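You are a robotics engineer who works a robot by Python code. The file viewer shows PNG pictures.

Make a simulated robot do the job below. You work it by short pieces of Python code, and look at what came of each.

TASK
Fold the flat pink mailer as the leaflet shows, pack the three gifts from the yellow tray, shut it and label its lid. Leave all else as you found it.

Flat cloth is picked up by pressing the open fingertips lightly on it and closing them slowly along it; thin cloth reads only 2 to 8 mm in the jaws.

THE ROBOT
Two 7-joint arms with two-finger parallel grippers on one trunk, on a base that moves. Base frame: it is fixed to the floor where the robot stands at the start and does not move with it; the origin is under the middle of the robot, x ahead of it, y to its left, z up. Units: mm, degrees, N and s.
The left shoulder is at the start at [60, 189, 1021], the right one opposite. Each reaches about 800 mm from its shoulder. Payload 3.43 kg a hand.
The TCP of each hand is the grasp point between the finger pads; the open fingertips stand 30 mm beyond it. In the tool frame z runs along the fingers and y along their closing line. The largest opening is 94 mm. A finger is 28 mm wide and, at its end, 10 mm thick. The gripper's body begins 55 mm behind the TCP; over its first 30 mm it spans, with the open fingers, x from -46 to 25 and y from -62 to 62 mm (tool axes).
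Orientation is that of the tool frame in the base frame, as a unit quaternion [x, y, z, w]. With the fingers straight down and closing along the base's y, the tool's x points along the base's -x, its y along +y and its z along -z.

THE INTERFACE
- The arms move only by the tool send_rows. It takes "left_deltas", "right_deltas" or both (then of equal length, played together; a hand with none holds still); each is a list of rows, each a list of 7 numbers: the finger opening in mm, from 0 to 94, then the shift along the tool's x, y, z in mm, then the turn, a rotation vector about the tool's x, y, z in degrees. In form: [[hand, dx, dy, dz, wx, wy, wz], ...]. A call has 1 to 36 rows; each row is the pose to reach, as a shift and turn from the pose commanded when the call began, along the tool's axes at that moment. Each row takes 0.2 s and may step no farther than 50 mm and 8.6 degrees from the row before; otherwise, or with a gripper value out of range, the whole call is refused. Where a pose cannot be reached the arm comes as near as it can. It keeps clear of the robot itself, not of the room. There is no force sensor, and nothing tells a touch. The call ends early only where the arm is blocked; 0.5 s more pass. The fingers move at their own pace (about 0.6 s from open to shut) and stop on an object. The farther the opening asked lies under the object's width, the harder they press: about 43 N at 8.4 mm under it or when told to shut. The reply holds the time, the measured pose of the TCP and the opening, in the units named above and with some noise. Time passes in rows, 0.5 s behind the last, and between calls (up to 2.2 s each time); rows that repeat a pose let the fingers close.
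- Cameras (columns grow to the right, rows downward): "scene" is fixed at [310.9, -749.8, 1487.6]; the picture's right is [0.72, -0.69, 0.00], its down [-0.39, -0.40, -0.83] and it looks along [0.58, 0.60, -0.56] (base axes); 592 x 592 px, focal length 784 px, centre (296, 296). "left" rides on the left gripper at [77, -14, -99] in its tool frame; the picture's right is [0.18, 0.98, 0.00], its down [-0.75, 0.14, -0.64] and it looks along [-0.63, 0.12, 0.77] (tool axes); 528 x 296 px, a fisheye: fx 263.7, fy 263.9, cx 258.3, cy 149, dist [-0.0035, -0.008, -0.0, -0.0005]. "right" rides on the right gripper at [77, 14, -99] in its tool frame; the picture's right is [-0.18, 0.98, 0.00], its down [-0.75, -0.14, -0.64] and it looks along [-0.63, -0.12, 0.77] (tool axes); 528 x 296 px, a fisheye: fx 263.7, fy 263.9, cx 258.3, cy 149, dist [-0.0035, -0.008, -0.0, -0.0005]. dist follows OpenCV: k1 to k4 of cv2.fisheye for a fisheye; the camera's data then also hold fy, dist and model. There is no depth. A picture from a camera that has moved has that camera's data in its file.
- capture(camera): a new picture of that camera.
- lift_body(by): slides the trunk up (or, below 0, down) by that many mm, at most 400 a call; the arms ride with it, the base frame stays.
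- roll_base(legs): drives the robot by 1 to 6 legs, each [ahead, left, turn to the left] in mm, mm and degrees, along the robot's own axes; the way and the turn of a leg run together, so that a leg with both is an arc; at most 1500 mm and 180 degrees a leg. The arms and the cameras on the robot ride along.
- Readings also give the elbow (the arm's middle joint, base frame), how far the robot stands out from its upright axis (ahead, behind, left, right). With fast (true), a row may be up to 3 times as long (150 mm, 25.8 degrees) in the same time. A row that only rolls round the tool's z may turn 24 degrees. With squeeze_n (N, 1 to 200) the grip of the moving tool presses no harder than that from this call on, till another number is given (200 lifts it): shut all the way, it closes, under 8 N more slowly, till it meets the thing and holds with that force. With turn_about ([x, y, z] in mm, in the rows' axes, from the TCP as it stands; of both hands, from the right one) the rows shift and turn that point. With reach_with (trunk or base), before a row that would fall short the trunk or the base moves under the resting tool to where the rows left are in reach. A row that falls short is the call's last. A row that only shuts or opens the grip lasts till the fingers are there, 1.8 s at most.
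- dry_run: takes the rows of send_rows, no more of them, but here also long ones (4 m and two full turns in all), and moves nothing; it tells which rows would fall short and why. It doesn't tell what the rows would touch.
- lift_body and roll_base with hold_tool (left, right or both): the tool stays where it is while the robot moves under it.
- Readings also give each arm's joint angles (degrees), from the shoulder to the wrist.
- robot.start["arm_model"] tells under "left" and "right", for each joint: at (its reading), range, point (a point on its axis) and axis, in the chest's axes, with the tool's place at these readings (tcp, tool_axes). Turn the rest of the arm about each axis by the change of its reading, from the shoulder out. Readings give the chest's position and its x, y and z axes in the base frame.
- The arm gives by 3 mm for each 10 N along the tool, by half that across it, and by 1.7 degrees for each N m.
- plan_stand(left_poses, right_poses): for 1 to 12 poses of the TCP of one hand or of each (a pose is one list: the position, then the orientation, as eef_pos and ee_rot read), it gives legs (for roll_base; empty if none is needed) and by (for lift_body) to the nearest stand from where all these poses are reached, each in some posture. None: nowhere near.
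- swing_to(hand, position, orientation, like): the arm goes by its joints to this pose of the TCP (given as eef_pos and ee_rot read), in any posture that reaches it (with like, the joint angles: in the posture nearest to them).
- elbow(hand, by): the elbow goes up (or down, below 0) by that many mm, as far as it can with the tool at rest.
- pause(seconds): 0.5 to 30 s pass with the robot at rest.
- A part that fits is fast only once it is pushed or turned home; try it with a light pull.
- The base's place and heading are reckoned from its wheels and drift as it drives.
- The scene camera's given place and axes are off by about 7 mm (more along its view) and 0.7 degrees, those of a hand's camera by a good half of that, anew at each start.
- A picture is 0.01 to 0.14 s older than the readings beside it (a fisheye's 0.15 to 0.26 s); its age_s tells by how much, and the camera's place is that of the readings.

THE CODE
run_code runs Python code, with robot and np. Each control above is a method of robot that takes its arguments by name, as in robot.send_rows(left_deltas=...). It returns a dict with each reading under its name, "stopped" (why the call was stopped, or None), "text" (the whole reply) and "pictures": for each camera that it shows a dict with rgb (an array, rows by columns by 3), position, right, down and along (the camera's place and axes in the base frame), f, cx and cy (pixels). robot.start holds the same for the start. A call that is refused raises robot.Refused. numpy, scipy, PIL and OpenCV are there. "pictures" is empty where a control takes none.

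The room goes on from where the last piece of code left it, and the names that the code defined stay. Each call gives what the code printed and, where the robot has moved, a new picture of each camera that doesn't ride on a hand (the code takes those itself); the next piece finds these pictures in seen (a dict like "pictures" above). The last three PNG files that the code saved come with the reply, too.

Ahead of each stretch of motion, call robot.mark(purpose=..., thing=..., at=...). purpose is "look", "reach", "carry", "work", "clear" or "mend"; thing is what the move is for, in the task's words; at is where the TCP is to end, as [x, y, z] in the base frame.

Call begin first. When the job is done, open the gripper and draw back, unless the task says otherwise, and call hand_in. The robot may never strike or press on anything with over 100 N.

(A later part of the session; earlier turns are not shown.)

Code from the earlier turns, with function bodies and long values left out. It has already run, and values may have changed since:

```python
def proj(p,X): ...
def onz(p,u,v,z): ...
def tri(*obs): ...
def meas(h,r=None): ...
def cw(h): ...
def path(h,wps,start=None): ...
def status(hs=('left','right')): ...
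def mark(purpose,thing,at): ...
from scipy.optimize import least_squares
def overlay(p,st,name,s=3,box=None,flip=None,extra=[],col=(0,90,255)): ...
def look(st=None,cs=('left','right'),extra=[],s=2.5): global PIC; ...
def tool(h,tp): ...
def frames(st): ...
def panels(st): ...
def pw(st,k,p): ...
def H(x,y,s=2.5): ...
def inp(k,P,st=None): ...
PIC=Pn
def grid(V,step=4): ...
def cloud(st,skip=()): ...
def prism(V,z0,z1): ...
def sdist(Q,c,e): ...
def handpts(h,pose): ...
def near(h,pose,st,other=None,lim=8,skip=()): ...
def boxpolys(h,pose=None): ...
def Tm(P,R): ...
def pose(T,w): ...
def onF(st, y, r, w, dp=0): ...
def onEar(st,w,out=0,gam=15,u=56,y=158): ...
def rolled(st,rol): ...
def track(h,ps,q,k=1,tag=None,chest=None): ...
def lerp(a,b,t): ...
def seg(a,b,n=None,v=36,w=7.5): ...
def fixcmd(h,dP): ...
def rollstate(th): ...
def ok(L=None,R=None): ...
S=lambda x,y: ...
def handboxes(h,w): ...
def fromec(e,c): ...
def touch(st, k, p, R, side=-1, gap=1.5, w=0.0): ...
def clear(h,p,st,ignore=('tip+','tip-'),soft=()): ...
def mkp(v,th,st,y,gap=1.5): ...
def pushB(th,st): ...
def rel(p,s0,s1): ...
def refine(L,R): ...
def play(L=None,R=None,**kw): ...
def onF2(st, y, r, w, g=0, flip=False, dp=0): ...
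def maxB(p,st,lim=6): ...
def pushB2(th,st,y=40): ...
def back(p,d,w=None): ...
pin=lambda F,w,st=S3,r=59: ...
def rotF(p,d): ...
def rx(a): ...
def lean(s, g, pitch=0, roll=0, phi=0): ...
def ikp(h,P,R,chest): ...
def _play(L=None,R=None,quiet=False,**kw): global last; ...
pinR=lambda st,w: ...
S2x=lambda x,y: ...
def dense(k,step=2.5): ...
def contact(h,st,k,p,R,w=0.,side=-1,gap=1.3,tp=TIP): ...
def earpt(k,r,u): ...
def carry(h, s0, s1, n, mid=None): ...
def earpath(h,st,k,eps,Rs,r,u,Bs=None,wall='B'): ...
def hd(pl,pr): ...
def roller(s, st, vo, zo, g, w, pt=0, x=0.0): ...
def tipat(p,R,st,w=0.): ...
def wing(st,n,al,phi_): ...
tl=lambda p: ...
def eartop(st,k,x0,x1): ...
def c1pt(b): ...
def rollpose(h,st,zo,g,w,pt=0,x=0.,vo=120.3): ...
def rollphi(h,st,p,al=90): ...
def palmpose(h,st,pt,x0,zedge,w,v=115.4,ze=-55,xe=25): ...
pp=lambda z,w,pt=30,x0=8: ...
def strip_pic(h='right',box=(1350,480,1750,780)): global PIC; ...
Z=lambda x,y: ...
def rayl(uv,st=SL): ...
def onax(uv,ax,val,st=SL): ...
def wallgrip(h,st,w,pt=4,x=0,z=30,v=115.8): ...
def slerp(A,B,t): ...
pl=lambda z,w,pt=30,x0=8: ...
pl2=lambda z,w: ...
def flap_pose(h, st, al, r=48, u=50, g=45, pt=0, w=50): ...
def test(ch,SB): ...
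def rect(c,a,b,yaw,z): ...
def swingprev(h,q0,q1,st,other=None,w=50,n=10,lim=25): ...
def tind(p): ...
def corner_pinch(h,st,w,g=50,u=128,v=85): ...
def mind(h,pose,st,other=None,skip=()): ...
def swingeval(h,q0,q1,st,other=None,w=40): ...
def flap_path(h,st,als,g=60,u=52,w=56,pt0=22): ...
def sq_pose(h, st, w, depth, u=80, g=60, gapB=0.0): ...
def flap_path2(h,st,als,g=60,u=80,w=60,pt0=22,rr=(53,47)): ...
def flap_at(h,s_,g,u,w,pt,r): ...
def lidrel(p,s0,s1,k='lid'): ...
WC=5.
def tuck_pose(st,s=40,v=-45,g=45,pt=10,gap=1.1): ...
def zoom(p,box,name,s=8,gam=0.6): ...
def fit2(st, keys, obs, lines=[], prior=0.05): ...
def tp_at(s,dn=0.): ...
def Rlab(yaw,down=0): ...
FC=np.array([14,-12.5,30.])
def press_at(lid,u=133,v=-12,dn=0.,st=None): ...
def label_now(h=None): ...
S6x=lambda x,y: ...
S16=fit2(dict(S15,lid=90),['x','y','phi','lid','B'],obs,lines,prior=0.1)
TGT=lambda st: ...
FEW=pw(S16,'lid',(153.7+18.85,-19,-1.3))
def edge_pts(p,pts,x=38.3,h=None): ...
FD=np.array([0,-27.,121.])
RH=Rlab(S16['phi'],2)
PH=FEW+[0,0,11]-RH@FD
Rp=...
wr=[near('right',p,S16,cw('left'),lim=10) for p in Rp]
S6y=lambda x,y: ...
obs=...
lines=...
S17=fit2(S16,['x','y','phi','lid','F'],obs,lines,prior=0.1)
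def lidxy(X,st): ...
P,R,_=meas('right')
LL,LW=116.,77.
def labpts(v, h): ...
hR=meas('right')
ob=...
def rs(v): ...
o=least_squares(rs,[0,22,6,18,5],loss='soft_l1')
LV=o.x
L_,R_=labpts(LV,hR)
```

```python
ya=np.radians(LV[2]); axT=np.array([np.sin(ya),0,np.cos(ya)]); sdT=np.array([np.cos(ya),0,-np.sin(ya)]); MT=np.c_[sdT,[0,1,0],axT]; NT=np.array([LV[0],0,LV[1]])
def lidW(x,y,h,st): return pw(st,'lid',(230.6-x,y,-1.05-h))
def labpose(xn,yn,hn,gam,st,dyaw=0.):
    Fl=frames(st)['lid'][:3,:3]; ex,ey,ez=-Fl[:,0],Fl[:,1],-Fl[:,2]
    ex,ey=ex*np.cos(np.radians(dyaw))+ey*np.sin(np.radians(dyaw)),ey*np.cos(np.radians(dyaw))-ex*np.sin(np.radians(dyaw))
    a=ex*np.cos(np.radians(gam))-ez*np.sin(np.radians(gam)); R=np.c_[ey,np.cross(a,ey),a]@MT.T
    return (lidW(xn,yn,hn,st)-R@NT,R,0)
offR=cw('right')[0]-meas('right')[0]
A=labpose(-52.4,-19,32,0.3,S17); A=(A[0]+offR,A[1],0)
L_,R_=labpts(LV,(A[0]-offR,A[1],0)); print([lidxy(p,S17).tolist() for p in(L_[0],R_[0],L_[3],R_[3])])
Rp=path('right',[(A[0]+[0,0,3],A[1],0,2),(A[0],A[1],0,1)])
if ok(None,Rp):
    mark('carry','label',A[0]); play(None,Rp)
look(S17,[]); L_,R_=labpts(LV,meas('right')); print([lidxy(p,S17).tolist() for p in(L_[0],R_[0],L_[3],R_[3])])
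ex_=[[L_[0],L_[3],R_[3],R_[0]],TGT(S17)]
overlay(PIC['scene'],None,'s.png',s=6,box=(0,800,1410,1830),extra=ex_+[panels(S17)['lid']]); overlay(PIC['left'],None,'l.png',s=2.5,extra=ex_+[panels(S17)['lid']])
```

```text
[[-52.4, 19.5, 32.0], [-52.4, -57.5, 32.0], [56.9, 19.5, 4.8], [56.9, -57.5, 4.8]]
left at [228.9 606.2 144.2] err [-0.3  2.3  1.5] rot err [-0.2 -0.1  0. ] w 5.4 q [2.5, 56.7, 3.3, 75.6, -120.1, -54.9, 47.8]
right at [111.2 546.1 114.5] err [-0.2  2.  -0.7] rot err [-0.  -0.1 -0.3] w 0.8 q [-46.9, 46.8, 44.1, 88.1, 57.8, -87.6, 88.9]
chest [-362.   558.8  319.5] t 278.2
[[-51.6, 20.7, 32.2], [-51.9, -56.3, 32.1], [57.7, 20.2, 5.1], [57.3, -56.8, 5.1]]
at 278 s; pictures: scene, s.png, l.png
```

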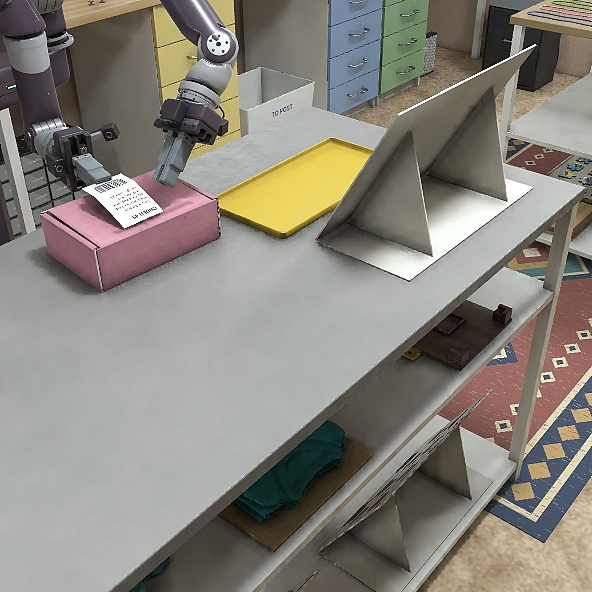

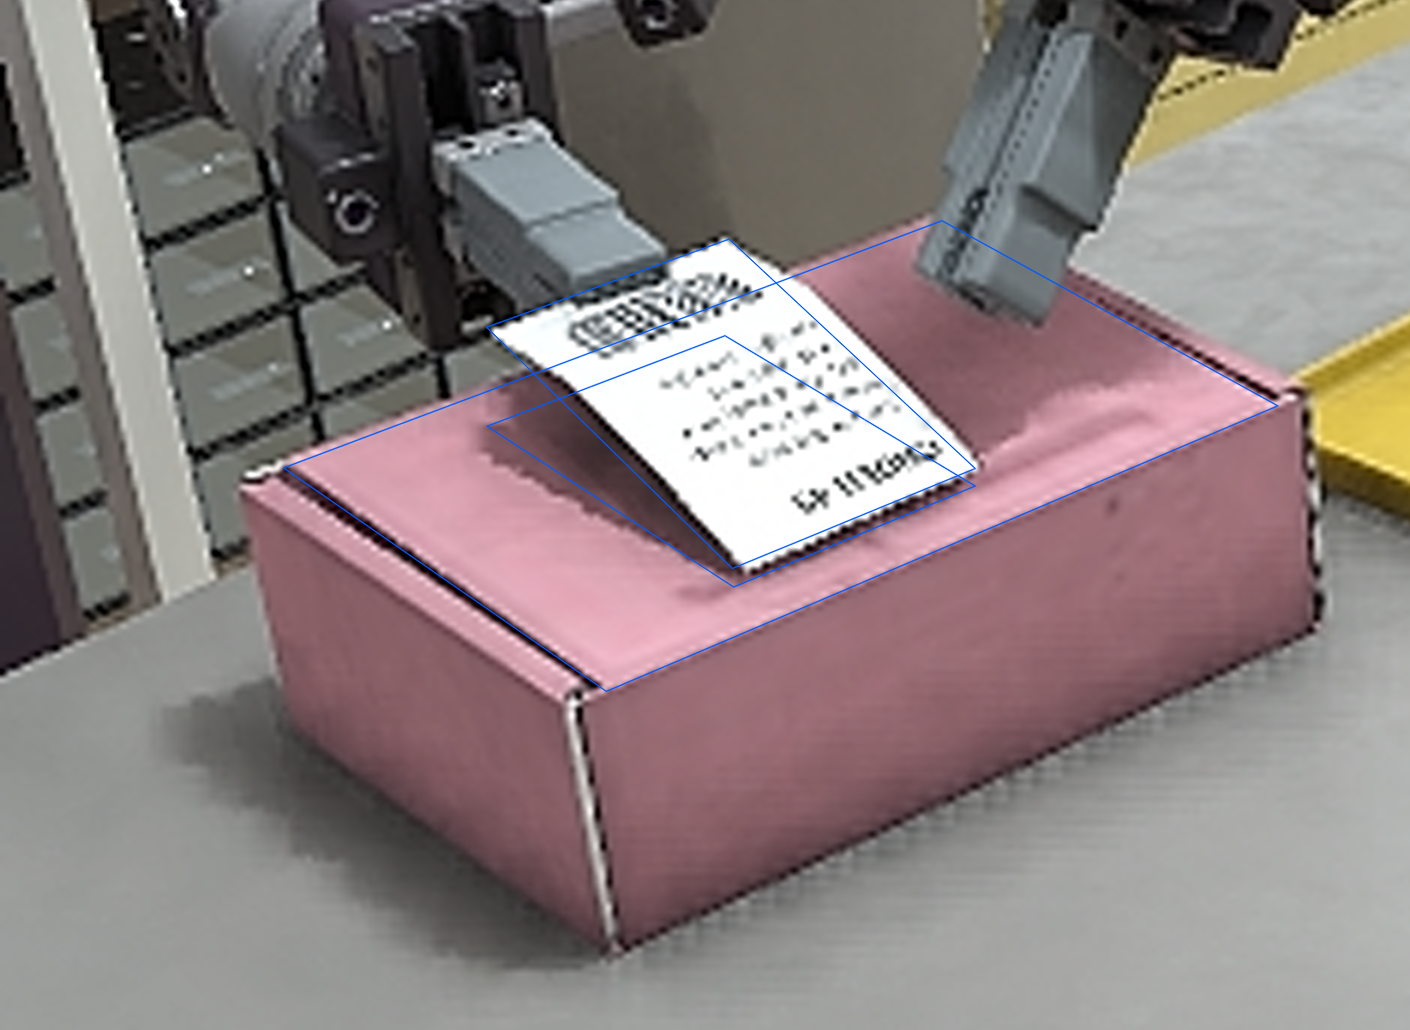

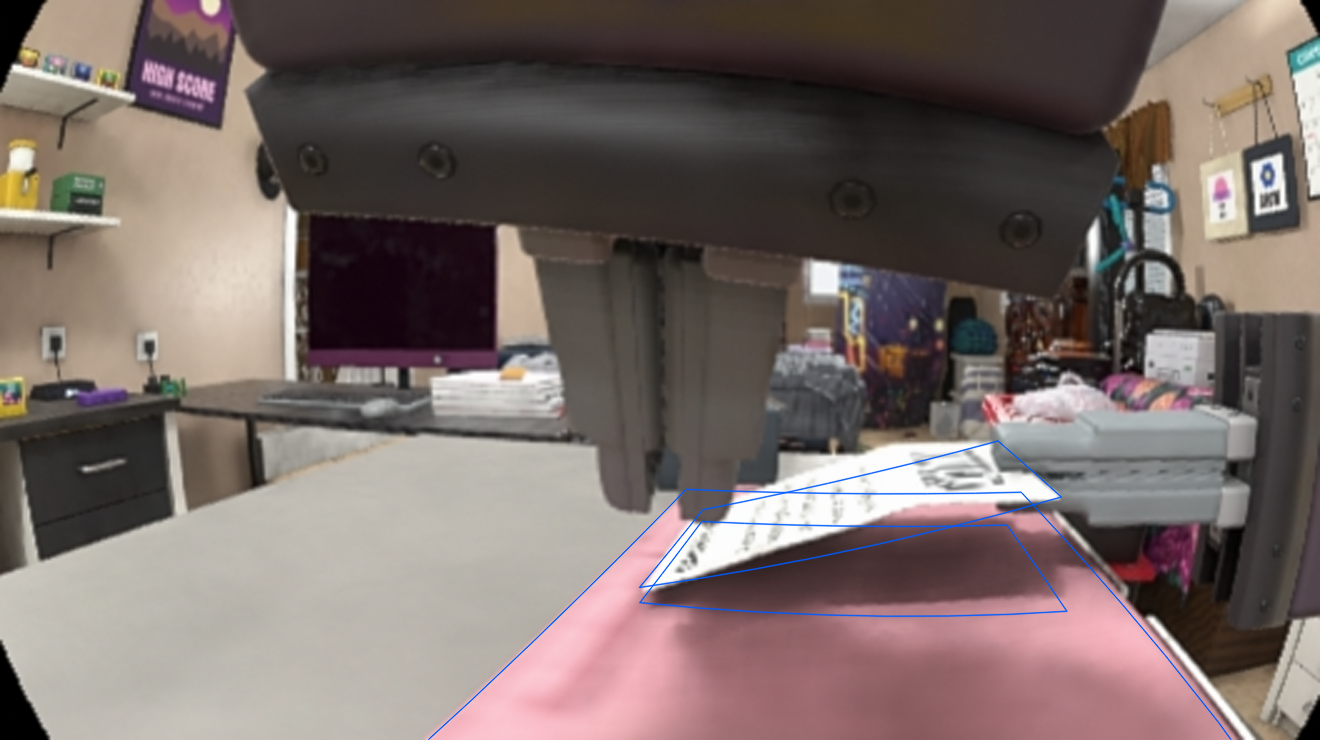

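```python
offR=cw('right')[0]-meas('right')[0]
Rp=[labpose(x,-19.3,h,g,S17) for x,h,g in((-52.6,28,0.5),(-53.6,24,4),(-54.5,20,8),(-55,16.5,12))]; Rp=[(p[0]+offR,p[1],0) for p in Rp]
print(near('right',(Rp[-1][0]-offR,Rp[-1][1],1),S17,lim=8))
c=cw('left'); offL=c[0]-meas('left')[0]
def lpress(x,y,h,st=None): return (lidW(x,y,h,st or S17)-c[1]@FC+offL,c[1],WC)
Lp=[c,c]+path('left',[(lpress(36,10,28)[0],c[1],WC,1),(lpress(36,-19,20)[0],c[1],WC,1),(lpress(36,-19,8)[0],c[1],WC,1)])
print([near('left',p,S17,Rp[-1],lim=6) for p in Lp])
if ok(Lp,Rp):
    mark('carry','label',Rp[-1][0]); play(Lp,Rp)
look(S17,[]); ex_=[TGT(S17)]
overlay(PIC['scene'],None,'s.png',s=6,box=(0,800,1410,1830),extra=ex_); overlay(PIC['left'],None,'l.png',s=2.5,extra=ex_+[panels(S17)['lid']]); overlay(PIC['right'],None,'r.png',s=2.5,extra=ex_+[panels(S17)['lid']])
print('left corner',lidxy(tool('left',FC),S17),'near edge',lidxy(tool('right',NT),S17))
```

```text
tip-/lid:6 fin-/lid:7 fin-/tuck:7
['', '', '', '', '']
left at [226.1 540.4 119.5] err [-2.   0.5  1.7] rot err [-0.2 -0.1  0. ] w 5.4 q [-5.0, 59.5, 4.4, 73.5, -115.3, -49.6, 48.8]
right at [109.4 542.8 101.9] err [ 1.2 -0.  -2.3] rot err [-0.1 -0.  -0.1] w 0.8 q [-46.3, 41.5, 42.9, 93.2, 57.8, -75.3, 86.2]
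chest [-362.2  558.5  319.5] t 280.4
left corner [ 34.6 -21.1   8.2] near edge [-53.4 -21.2  15. ]
at 280 s; pictures: scene, s.png, l.png, r.png
```

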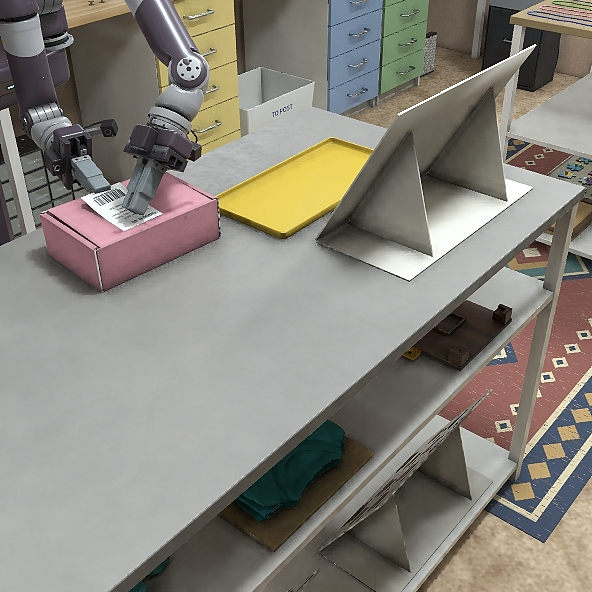

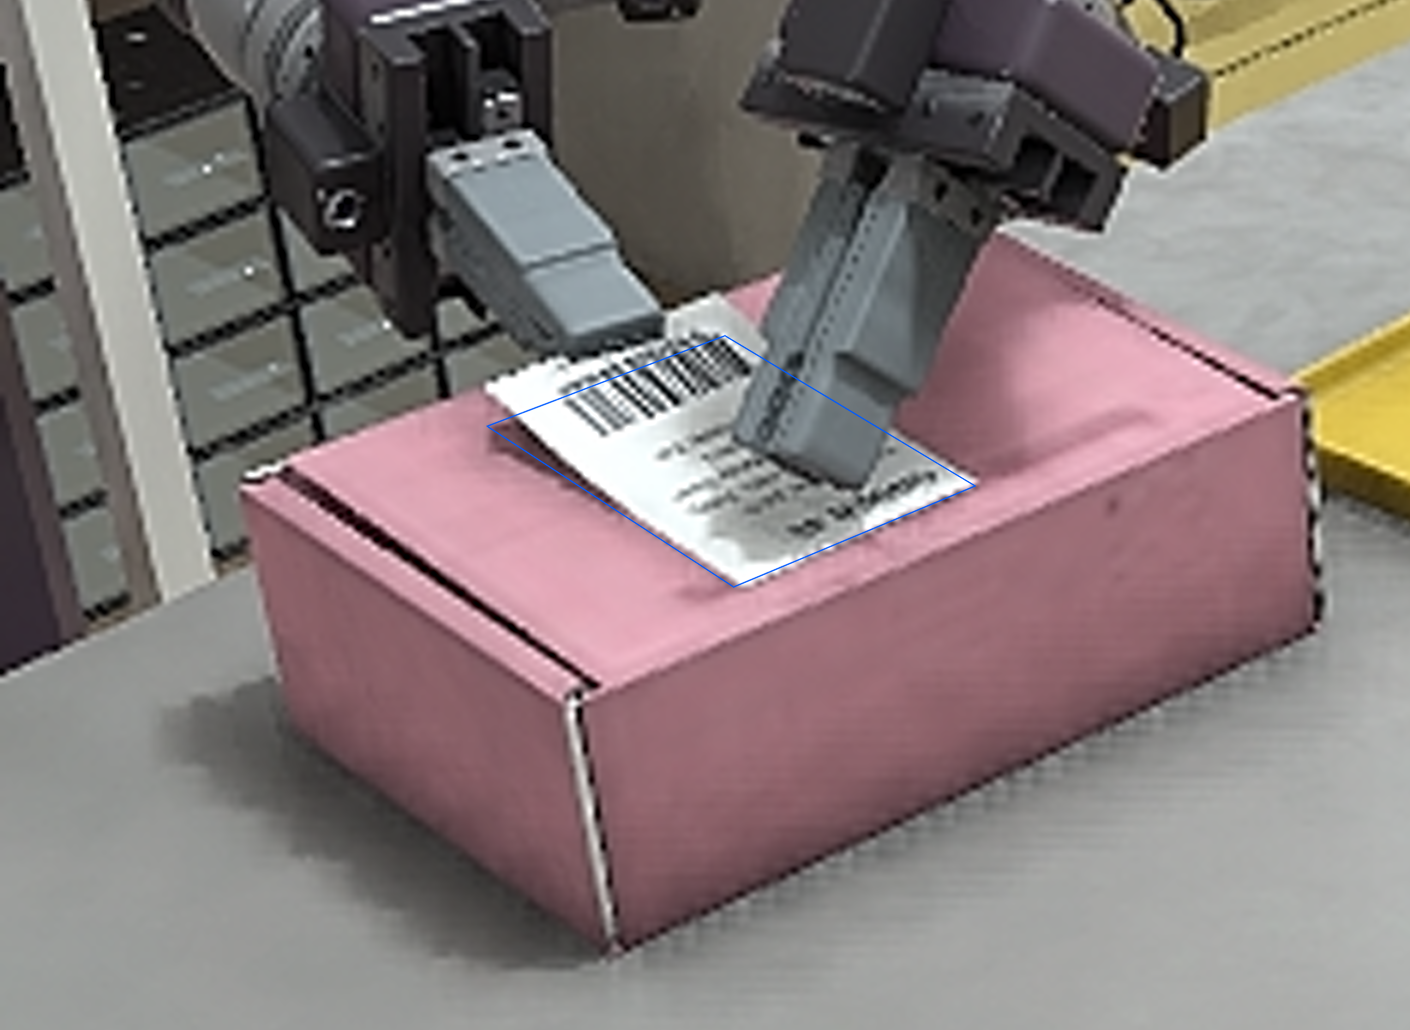

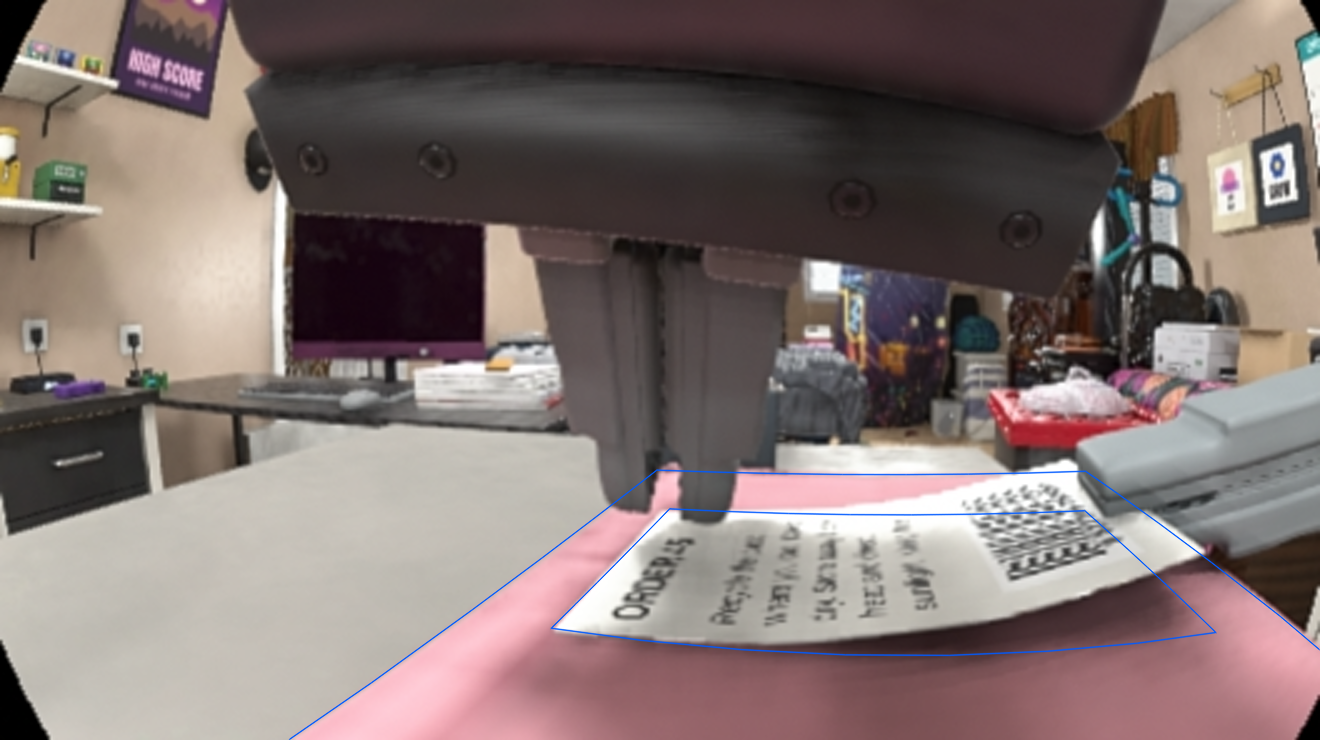

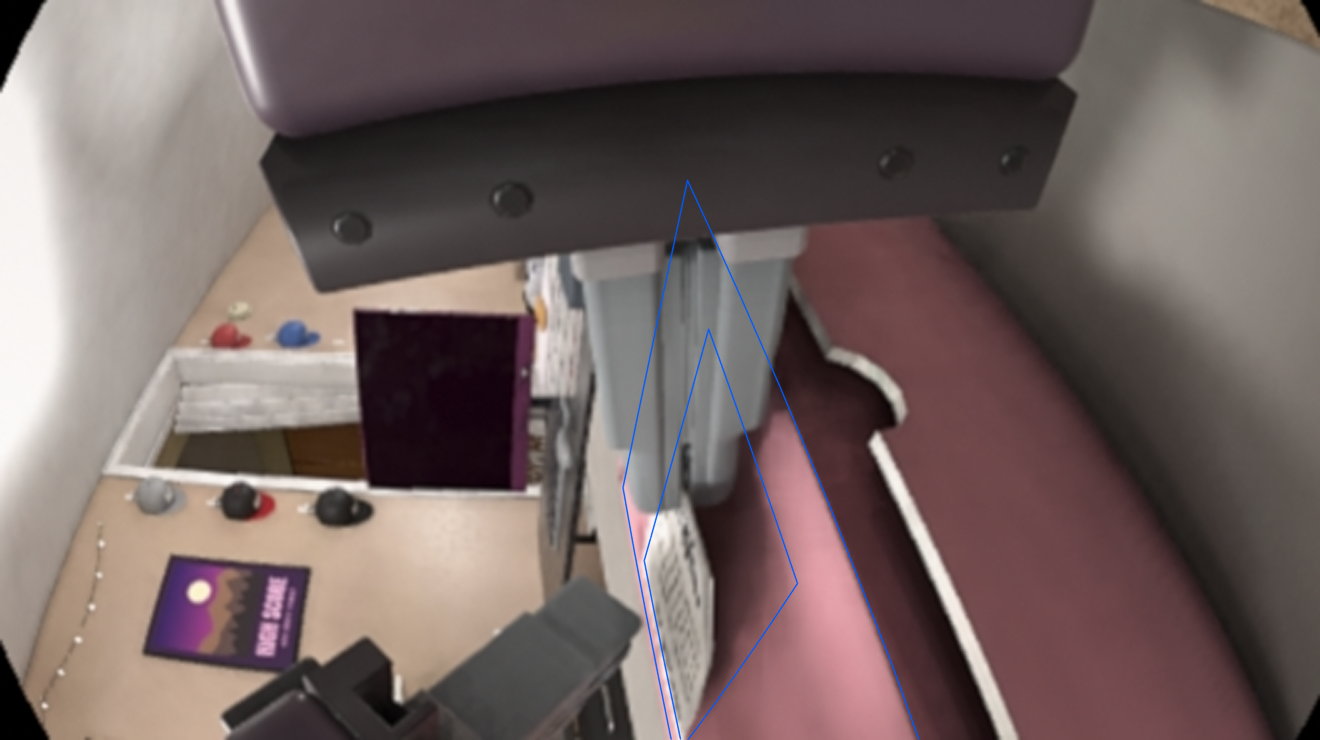

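```python
print(S17)
status()
print('c',c,'offL',offL)
```

```text
{'pit': 0, 'oL': 90.0, 'phi': -5.7, 'z': 1.8, 'x': 182.1, 'eFL': 89.9, 'B': 89.0, 'oR': 90.0, 'eBL': 90.0, 'sR': 90.0, 'eBR': 90.0, 'eFR': 90.0, 'iL': 90.0, 'iR': 90.0, 'dR': 95, 'F': 84.1, 'sL': 90.0, 'y': 553.3, 'rol': 0, 'lid': 89.3, 'dL': 90, 'tuck': 87}
left at [226.1 540.4 119.5] err [-2.   0.5  1.7] rot err [-0.2 -0.1  0. ] w 5.4 q [-5.0, 59.5, 4.4, 73.5, -115.3, -49.6, 48.8]
right at [109.4 542.8 101.9] err [ 1.2 -0.  -2.3] rot err [-0.1 -0.  -0.1] w 0.8 q [-46.3, 41.5, 42.9, 93.2, 57.8, -75.3, 86.2]
chest [-362.2  558.5  319.5] t 280.4
c (array([229.2, 603.8, 142.7]), array([[ 0.1,  1. ,  0.1],
       [ 0.7,  0. , -0.7],
       [-0.7,  0.1, -0.7]]), np.float64(5.0)) offL [ 0.3 -2.3 -1.5]
at 280 s; pictures: none, as the robot has not moved
```

```python
look(None,('left','right'),extra=[TGT(S17)])
overlay(PIC['scene'],None,'s.png',s=6,box=(0,800,1410,1830),extra=[TGT(S17)])
print(cw('left'),cw('right'))
for h in (8.2,0,-3):
    p=lpress(37,-19,h); print(h,p[0],near('left',p,None,other=cw('right')))
P,R,w=meas('left'); print(lidxy(P+R@FC,S17))
```

```text
(array([228.1, 539.9, 117.8]), array([[ 0.1,  1. ,  0.1],
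       [ 0.7,  0. , -0.7],
       [-0.7,  0.1, -0.7]]), np.float64(5.0)) (array([108.1, 542.9, 104.2]), array([[ 0.2,  0.2,  0.9],
       [ 1. , -0. , -0.2],
       [-0. ,  1. , -0.2]]), np.float64(0.0))
8.2 [229.1 539.8 118. ] 
0 [228.8 539.8 109.8] 
-3 [228.8 539.8 106.8] 
[ 34.6 -21.1   8.2]
at 280 s; pictures: l.png, r.png, s.png
```

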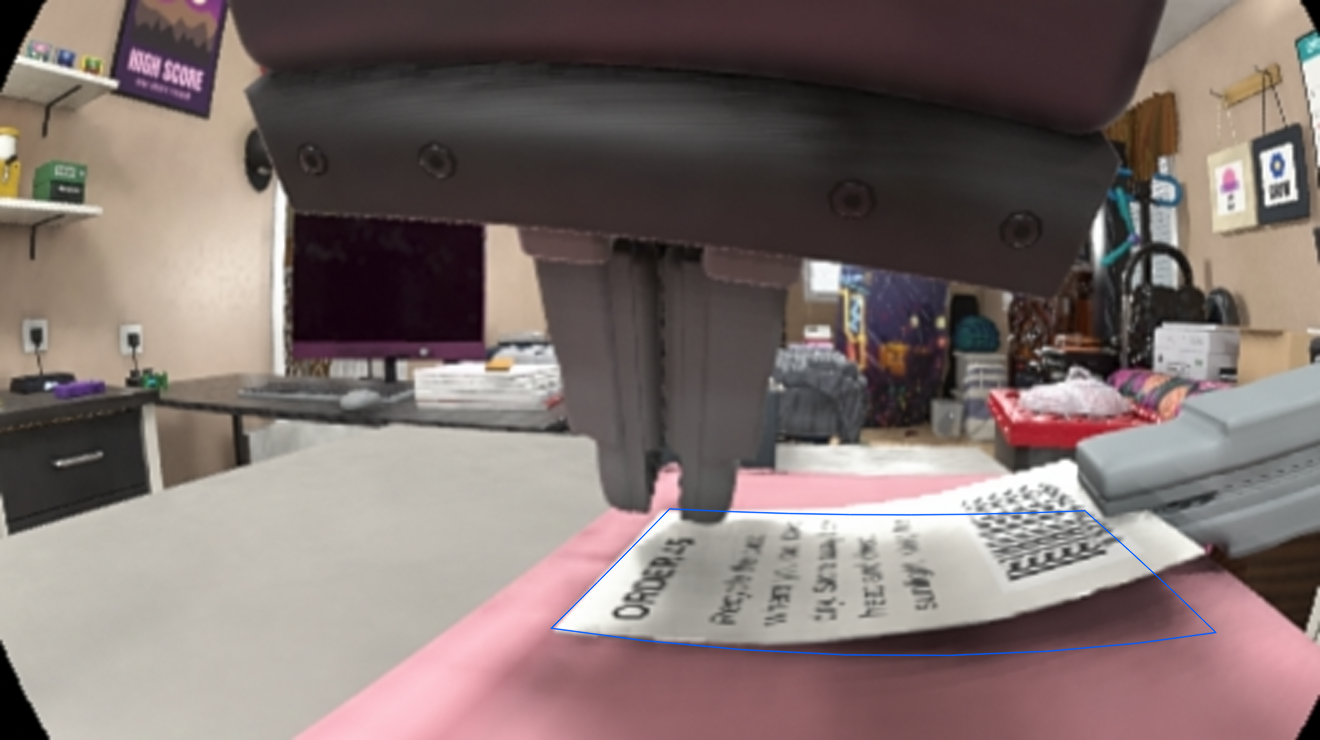

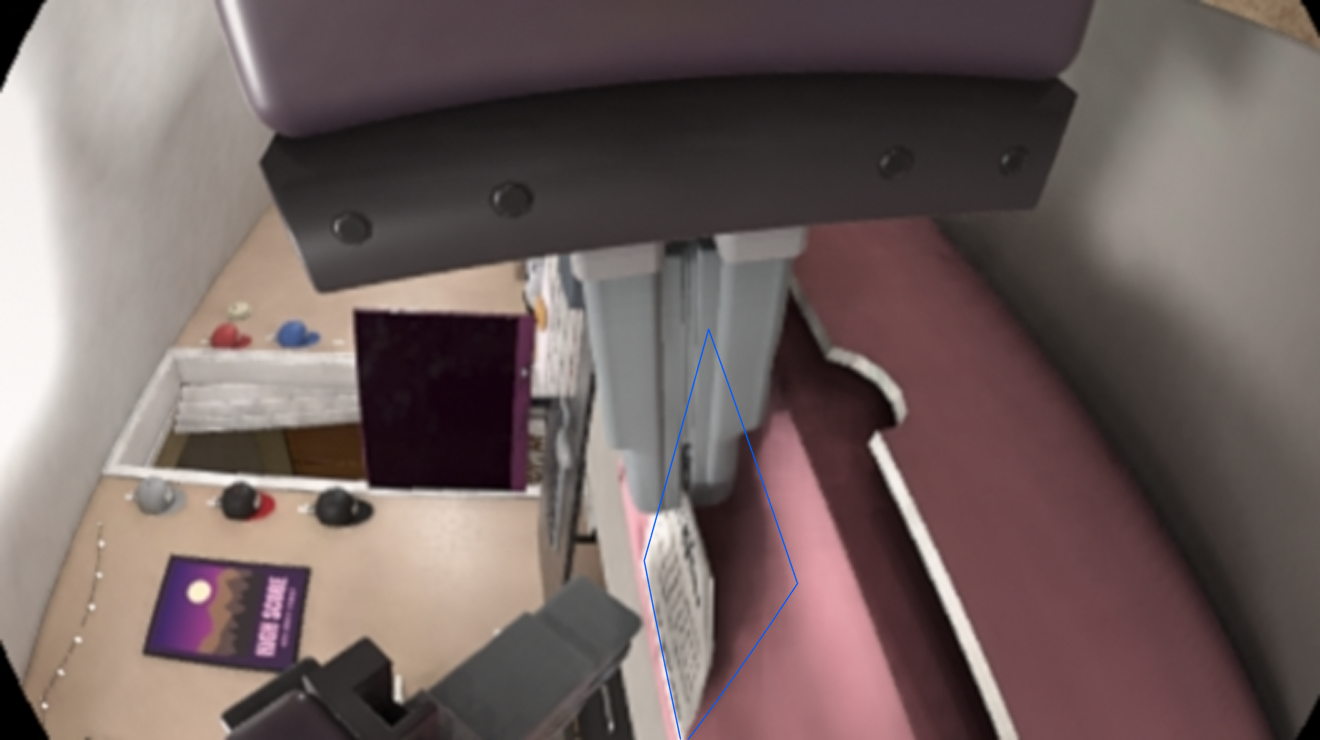

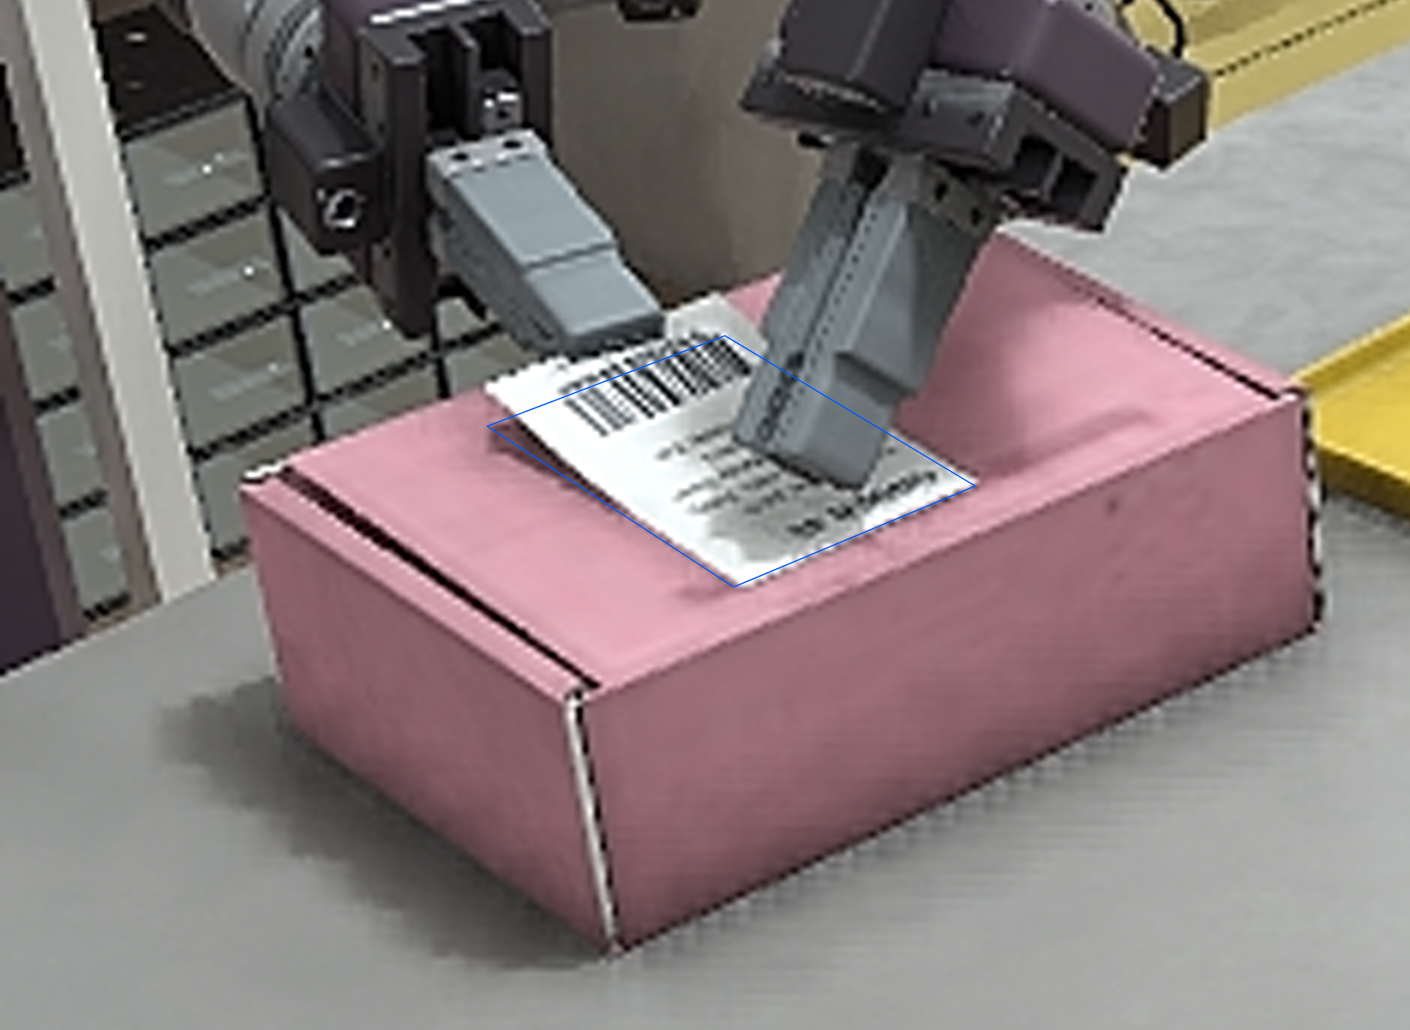

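```python
pp=lpress(37,-19,-3)
L=path('left',[(lpress(37,-19,2)[0],pp[1],WC,1),(pp[0],pp[1],WC,2)])
print(ok(L))
mark('work','label (press its far part onto the lid)',pp[0])
play(L)
status()
P,R,w=meas('left'); print(lidxy(P+R@FC,S17))
look(None,('left','right'),extra=[TGT(S17)])
overlay(PIC['scene'],None,'s.png',s=6,box=(0,800,1410,1830),extra=[TGT(S17)])
```

```text
True
left at [228.8 540.2 111.8] err [0.  0.3 5. ] rot err [-0.1 -0.3  0.1] w 5.2 q [-4.9, 61.0, 4.5, 72.3, -114.8, -49.4, 48.1]
right at [109.2 543.1 102.1] err [ 1.   0.2 -2.1] rot err [-0.1 -0.  -0.1] w 0.8 q [-46.3, 41.6, 42.9, 93.1, 57.8, -75.3, 86.2]
chest [-362.5  558.7  319.4] t 281.2
left at [228.8 540.2 111.8] err [0.  0.3 5. ] rot err [-0.1 -0.3  0.1] w 5.2 q [-4.9, 61.0, 4.5, 72.3, -114.8, -49.4, 48.1]
right at [109.2 543.1 102.1] err [ 1.   0.2 -2.1] rot err [-0.1 -0.  -0.1] w 0.8 q [-46.3, 41.6, 42.9, 93.1, 57.8, -75.3, 86.2]
chest [-362.5  558.7  319.4] t 281.2
[ 37.7 -21.    0.5]
at 281 s; pictures: scene, l.png, r.png, s.png
```

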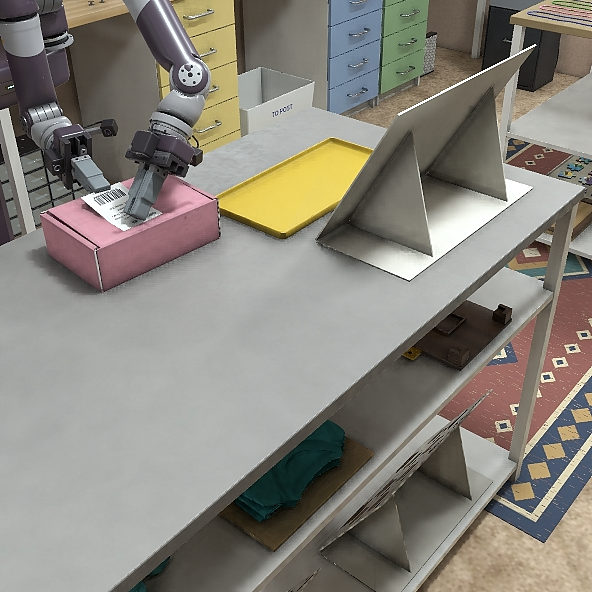

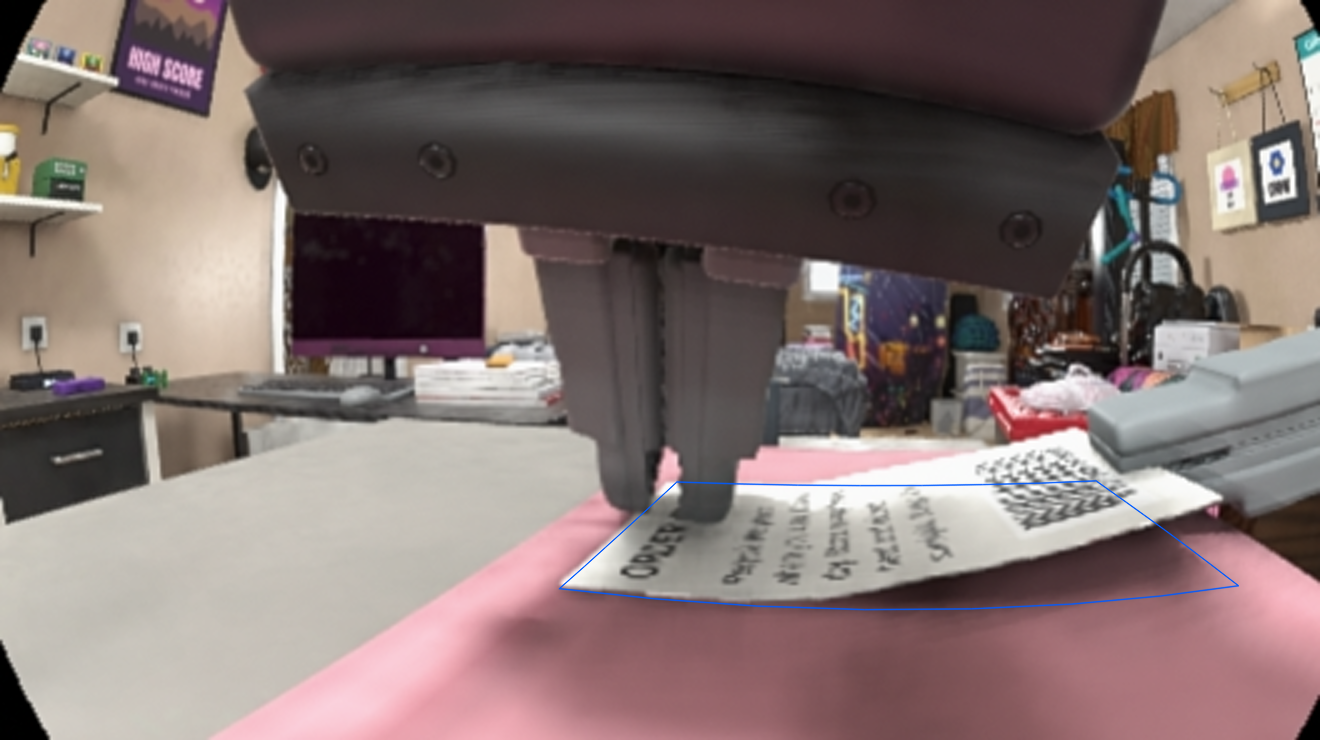

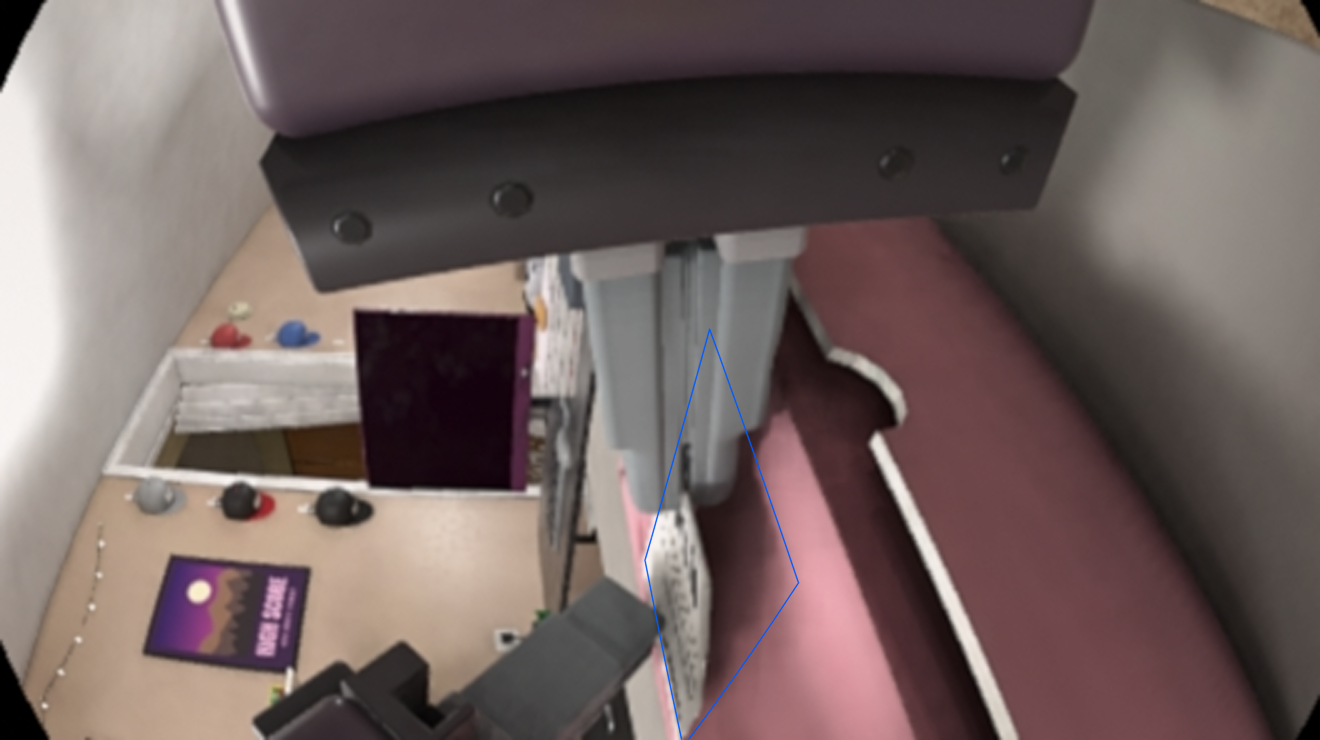

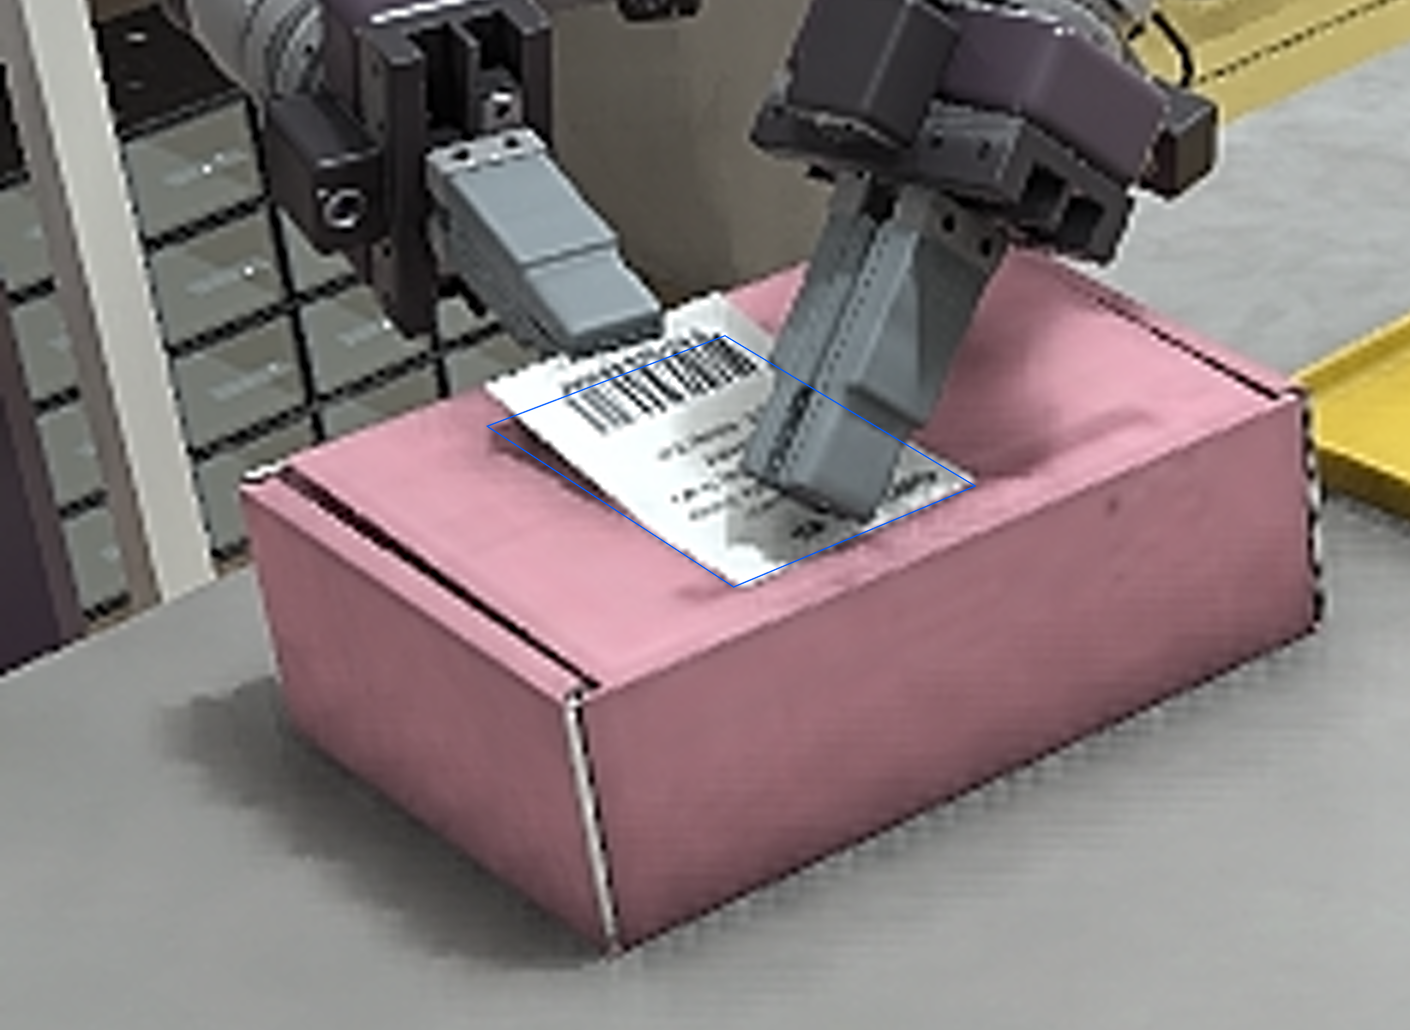

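```python
r0=cw('right')
r1=(r0[0]+np.array([0,0,2.]),r0[1],6.)
r2=back(r1,14,7.)
r3=back(r1,45,20.)
Rr=path('right',[(r1[0],r1[1],6.,1),(r2[0],r2[1],7.,1),(r3[0],r3[1],20.,2)])
print(ok(None,Rr))
for p in (r1,r2,r3): print(p[0],near('right',p,S17,other=cw('left')))
```

```text
True
[108.1 542.9 106.2] tip-/lid:6 fin-/lid:7 fin-/tuck:7
[ 94.9 545.8 109.5] 
[ 65.5 552.4 116.8]
at 281 s; pictures: scene
```

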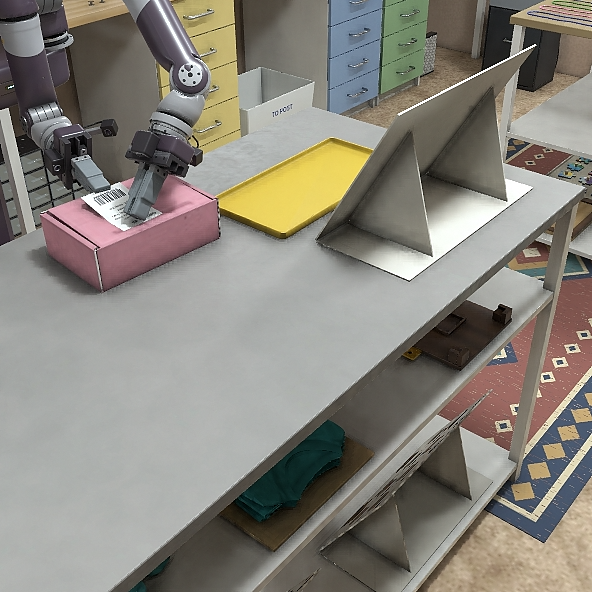

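```python
Rr=path('right',[(r0[0],r0[1],5.,1),(r2[0],r2[1],7.,1),(r3[0],r3[1],20.,2)])
print(ok(None,Rr))
mark('clear','label (let go of its near edge)',r3[0])
play(None,Rr)
P,R,w=meas('left'); print(lidxy(P+R@FC,S17))
look(None,('left','right'),extra=[TGT(S17)])
overlay(PIC['scene'],None,'s.png',s=6,box=(0,800,1410,1830),extra=[TGT(S17)])
```

```text
True
left at [228.8 540.3 111.7] err [0.  0.4 4.9] rot err [-0.4 -0.4  0.3] w 5.2 q [-4.9, 61.0, 4.5, 72.3, -114.7, -49.5, 48.0]
right at [ 66.5 550.7 116. ] err [ 1.  -1.7 -0.8] rot err [-0.1  0.   0. ] w 19.7 q [-53.2, 36.8, 44.9, 98.6, 64.1, -76.5, 88.5]
chest [-362.7  558.5  319.3] t 282.7
[ 37.7 -21.1   0.5]
at 283 s; pictures: scene, l.png, r.png, s.png
```

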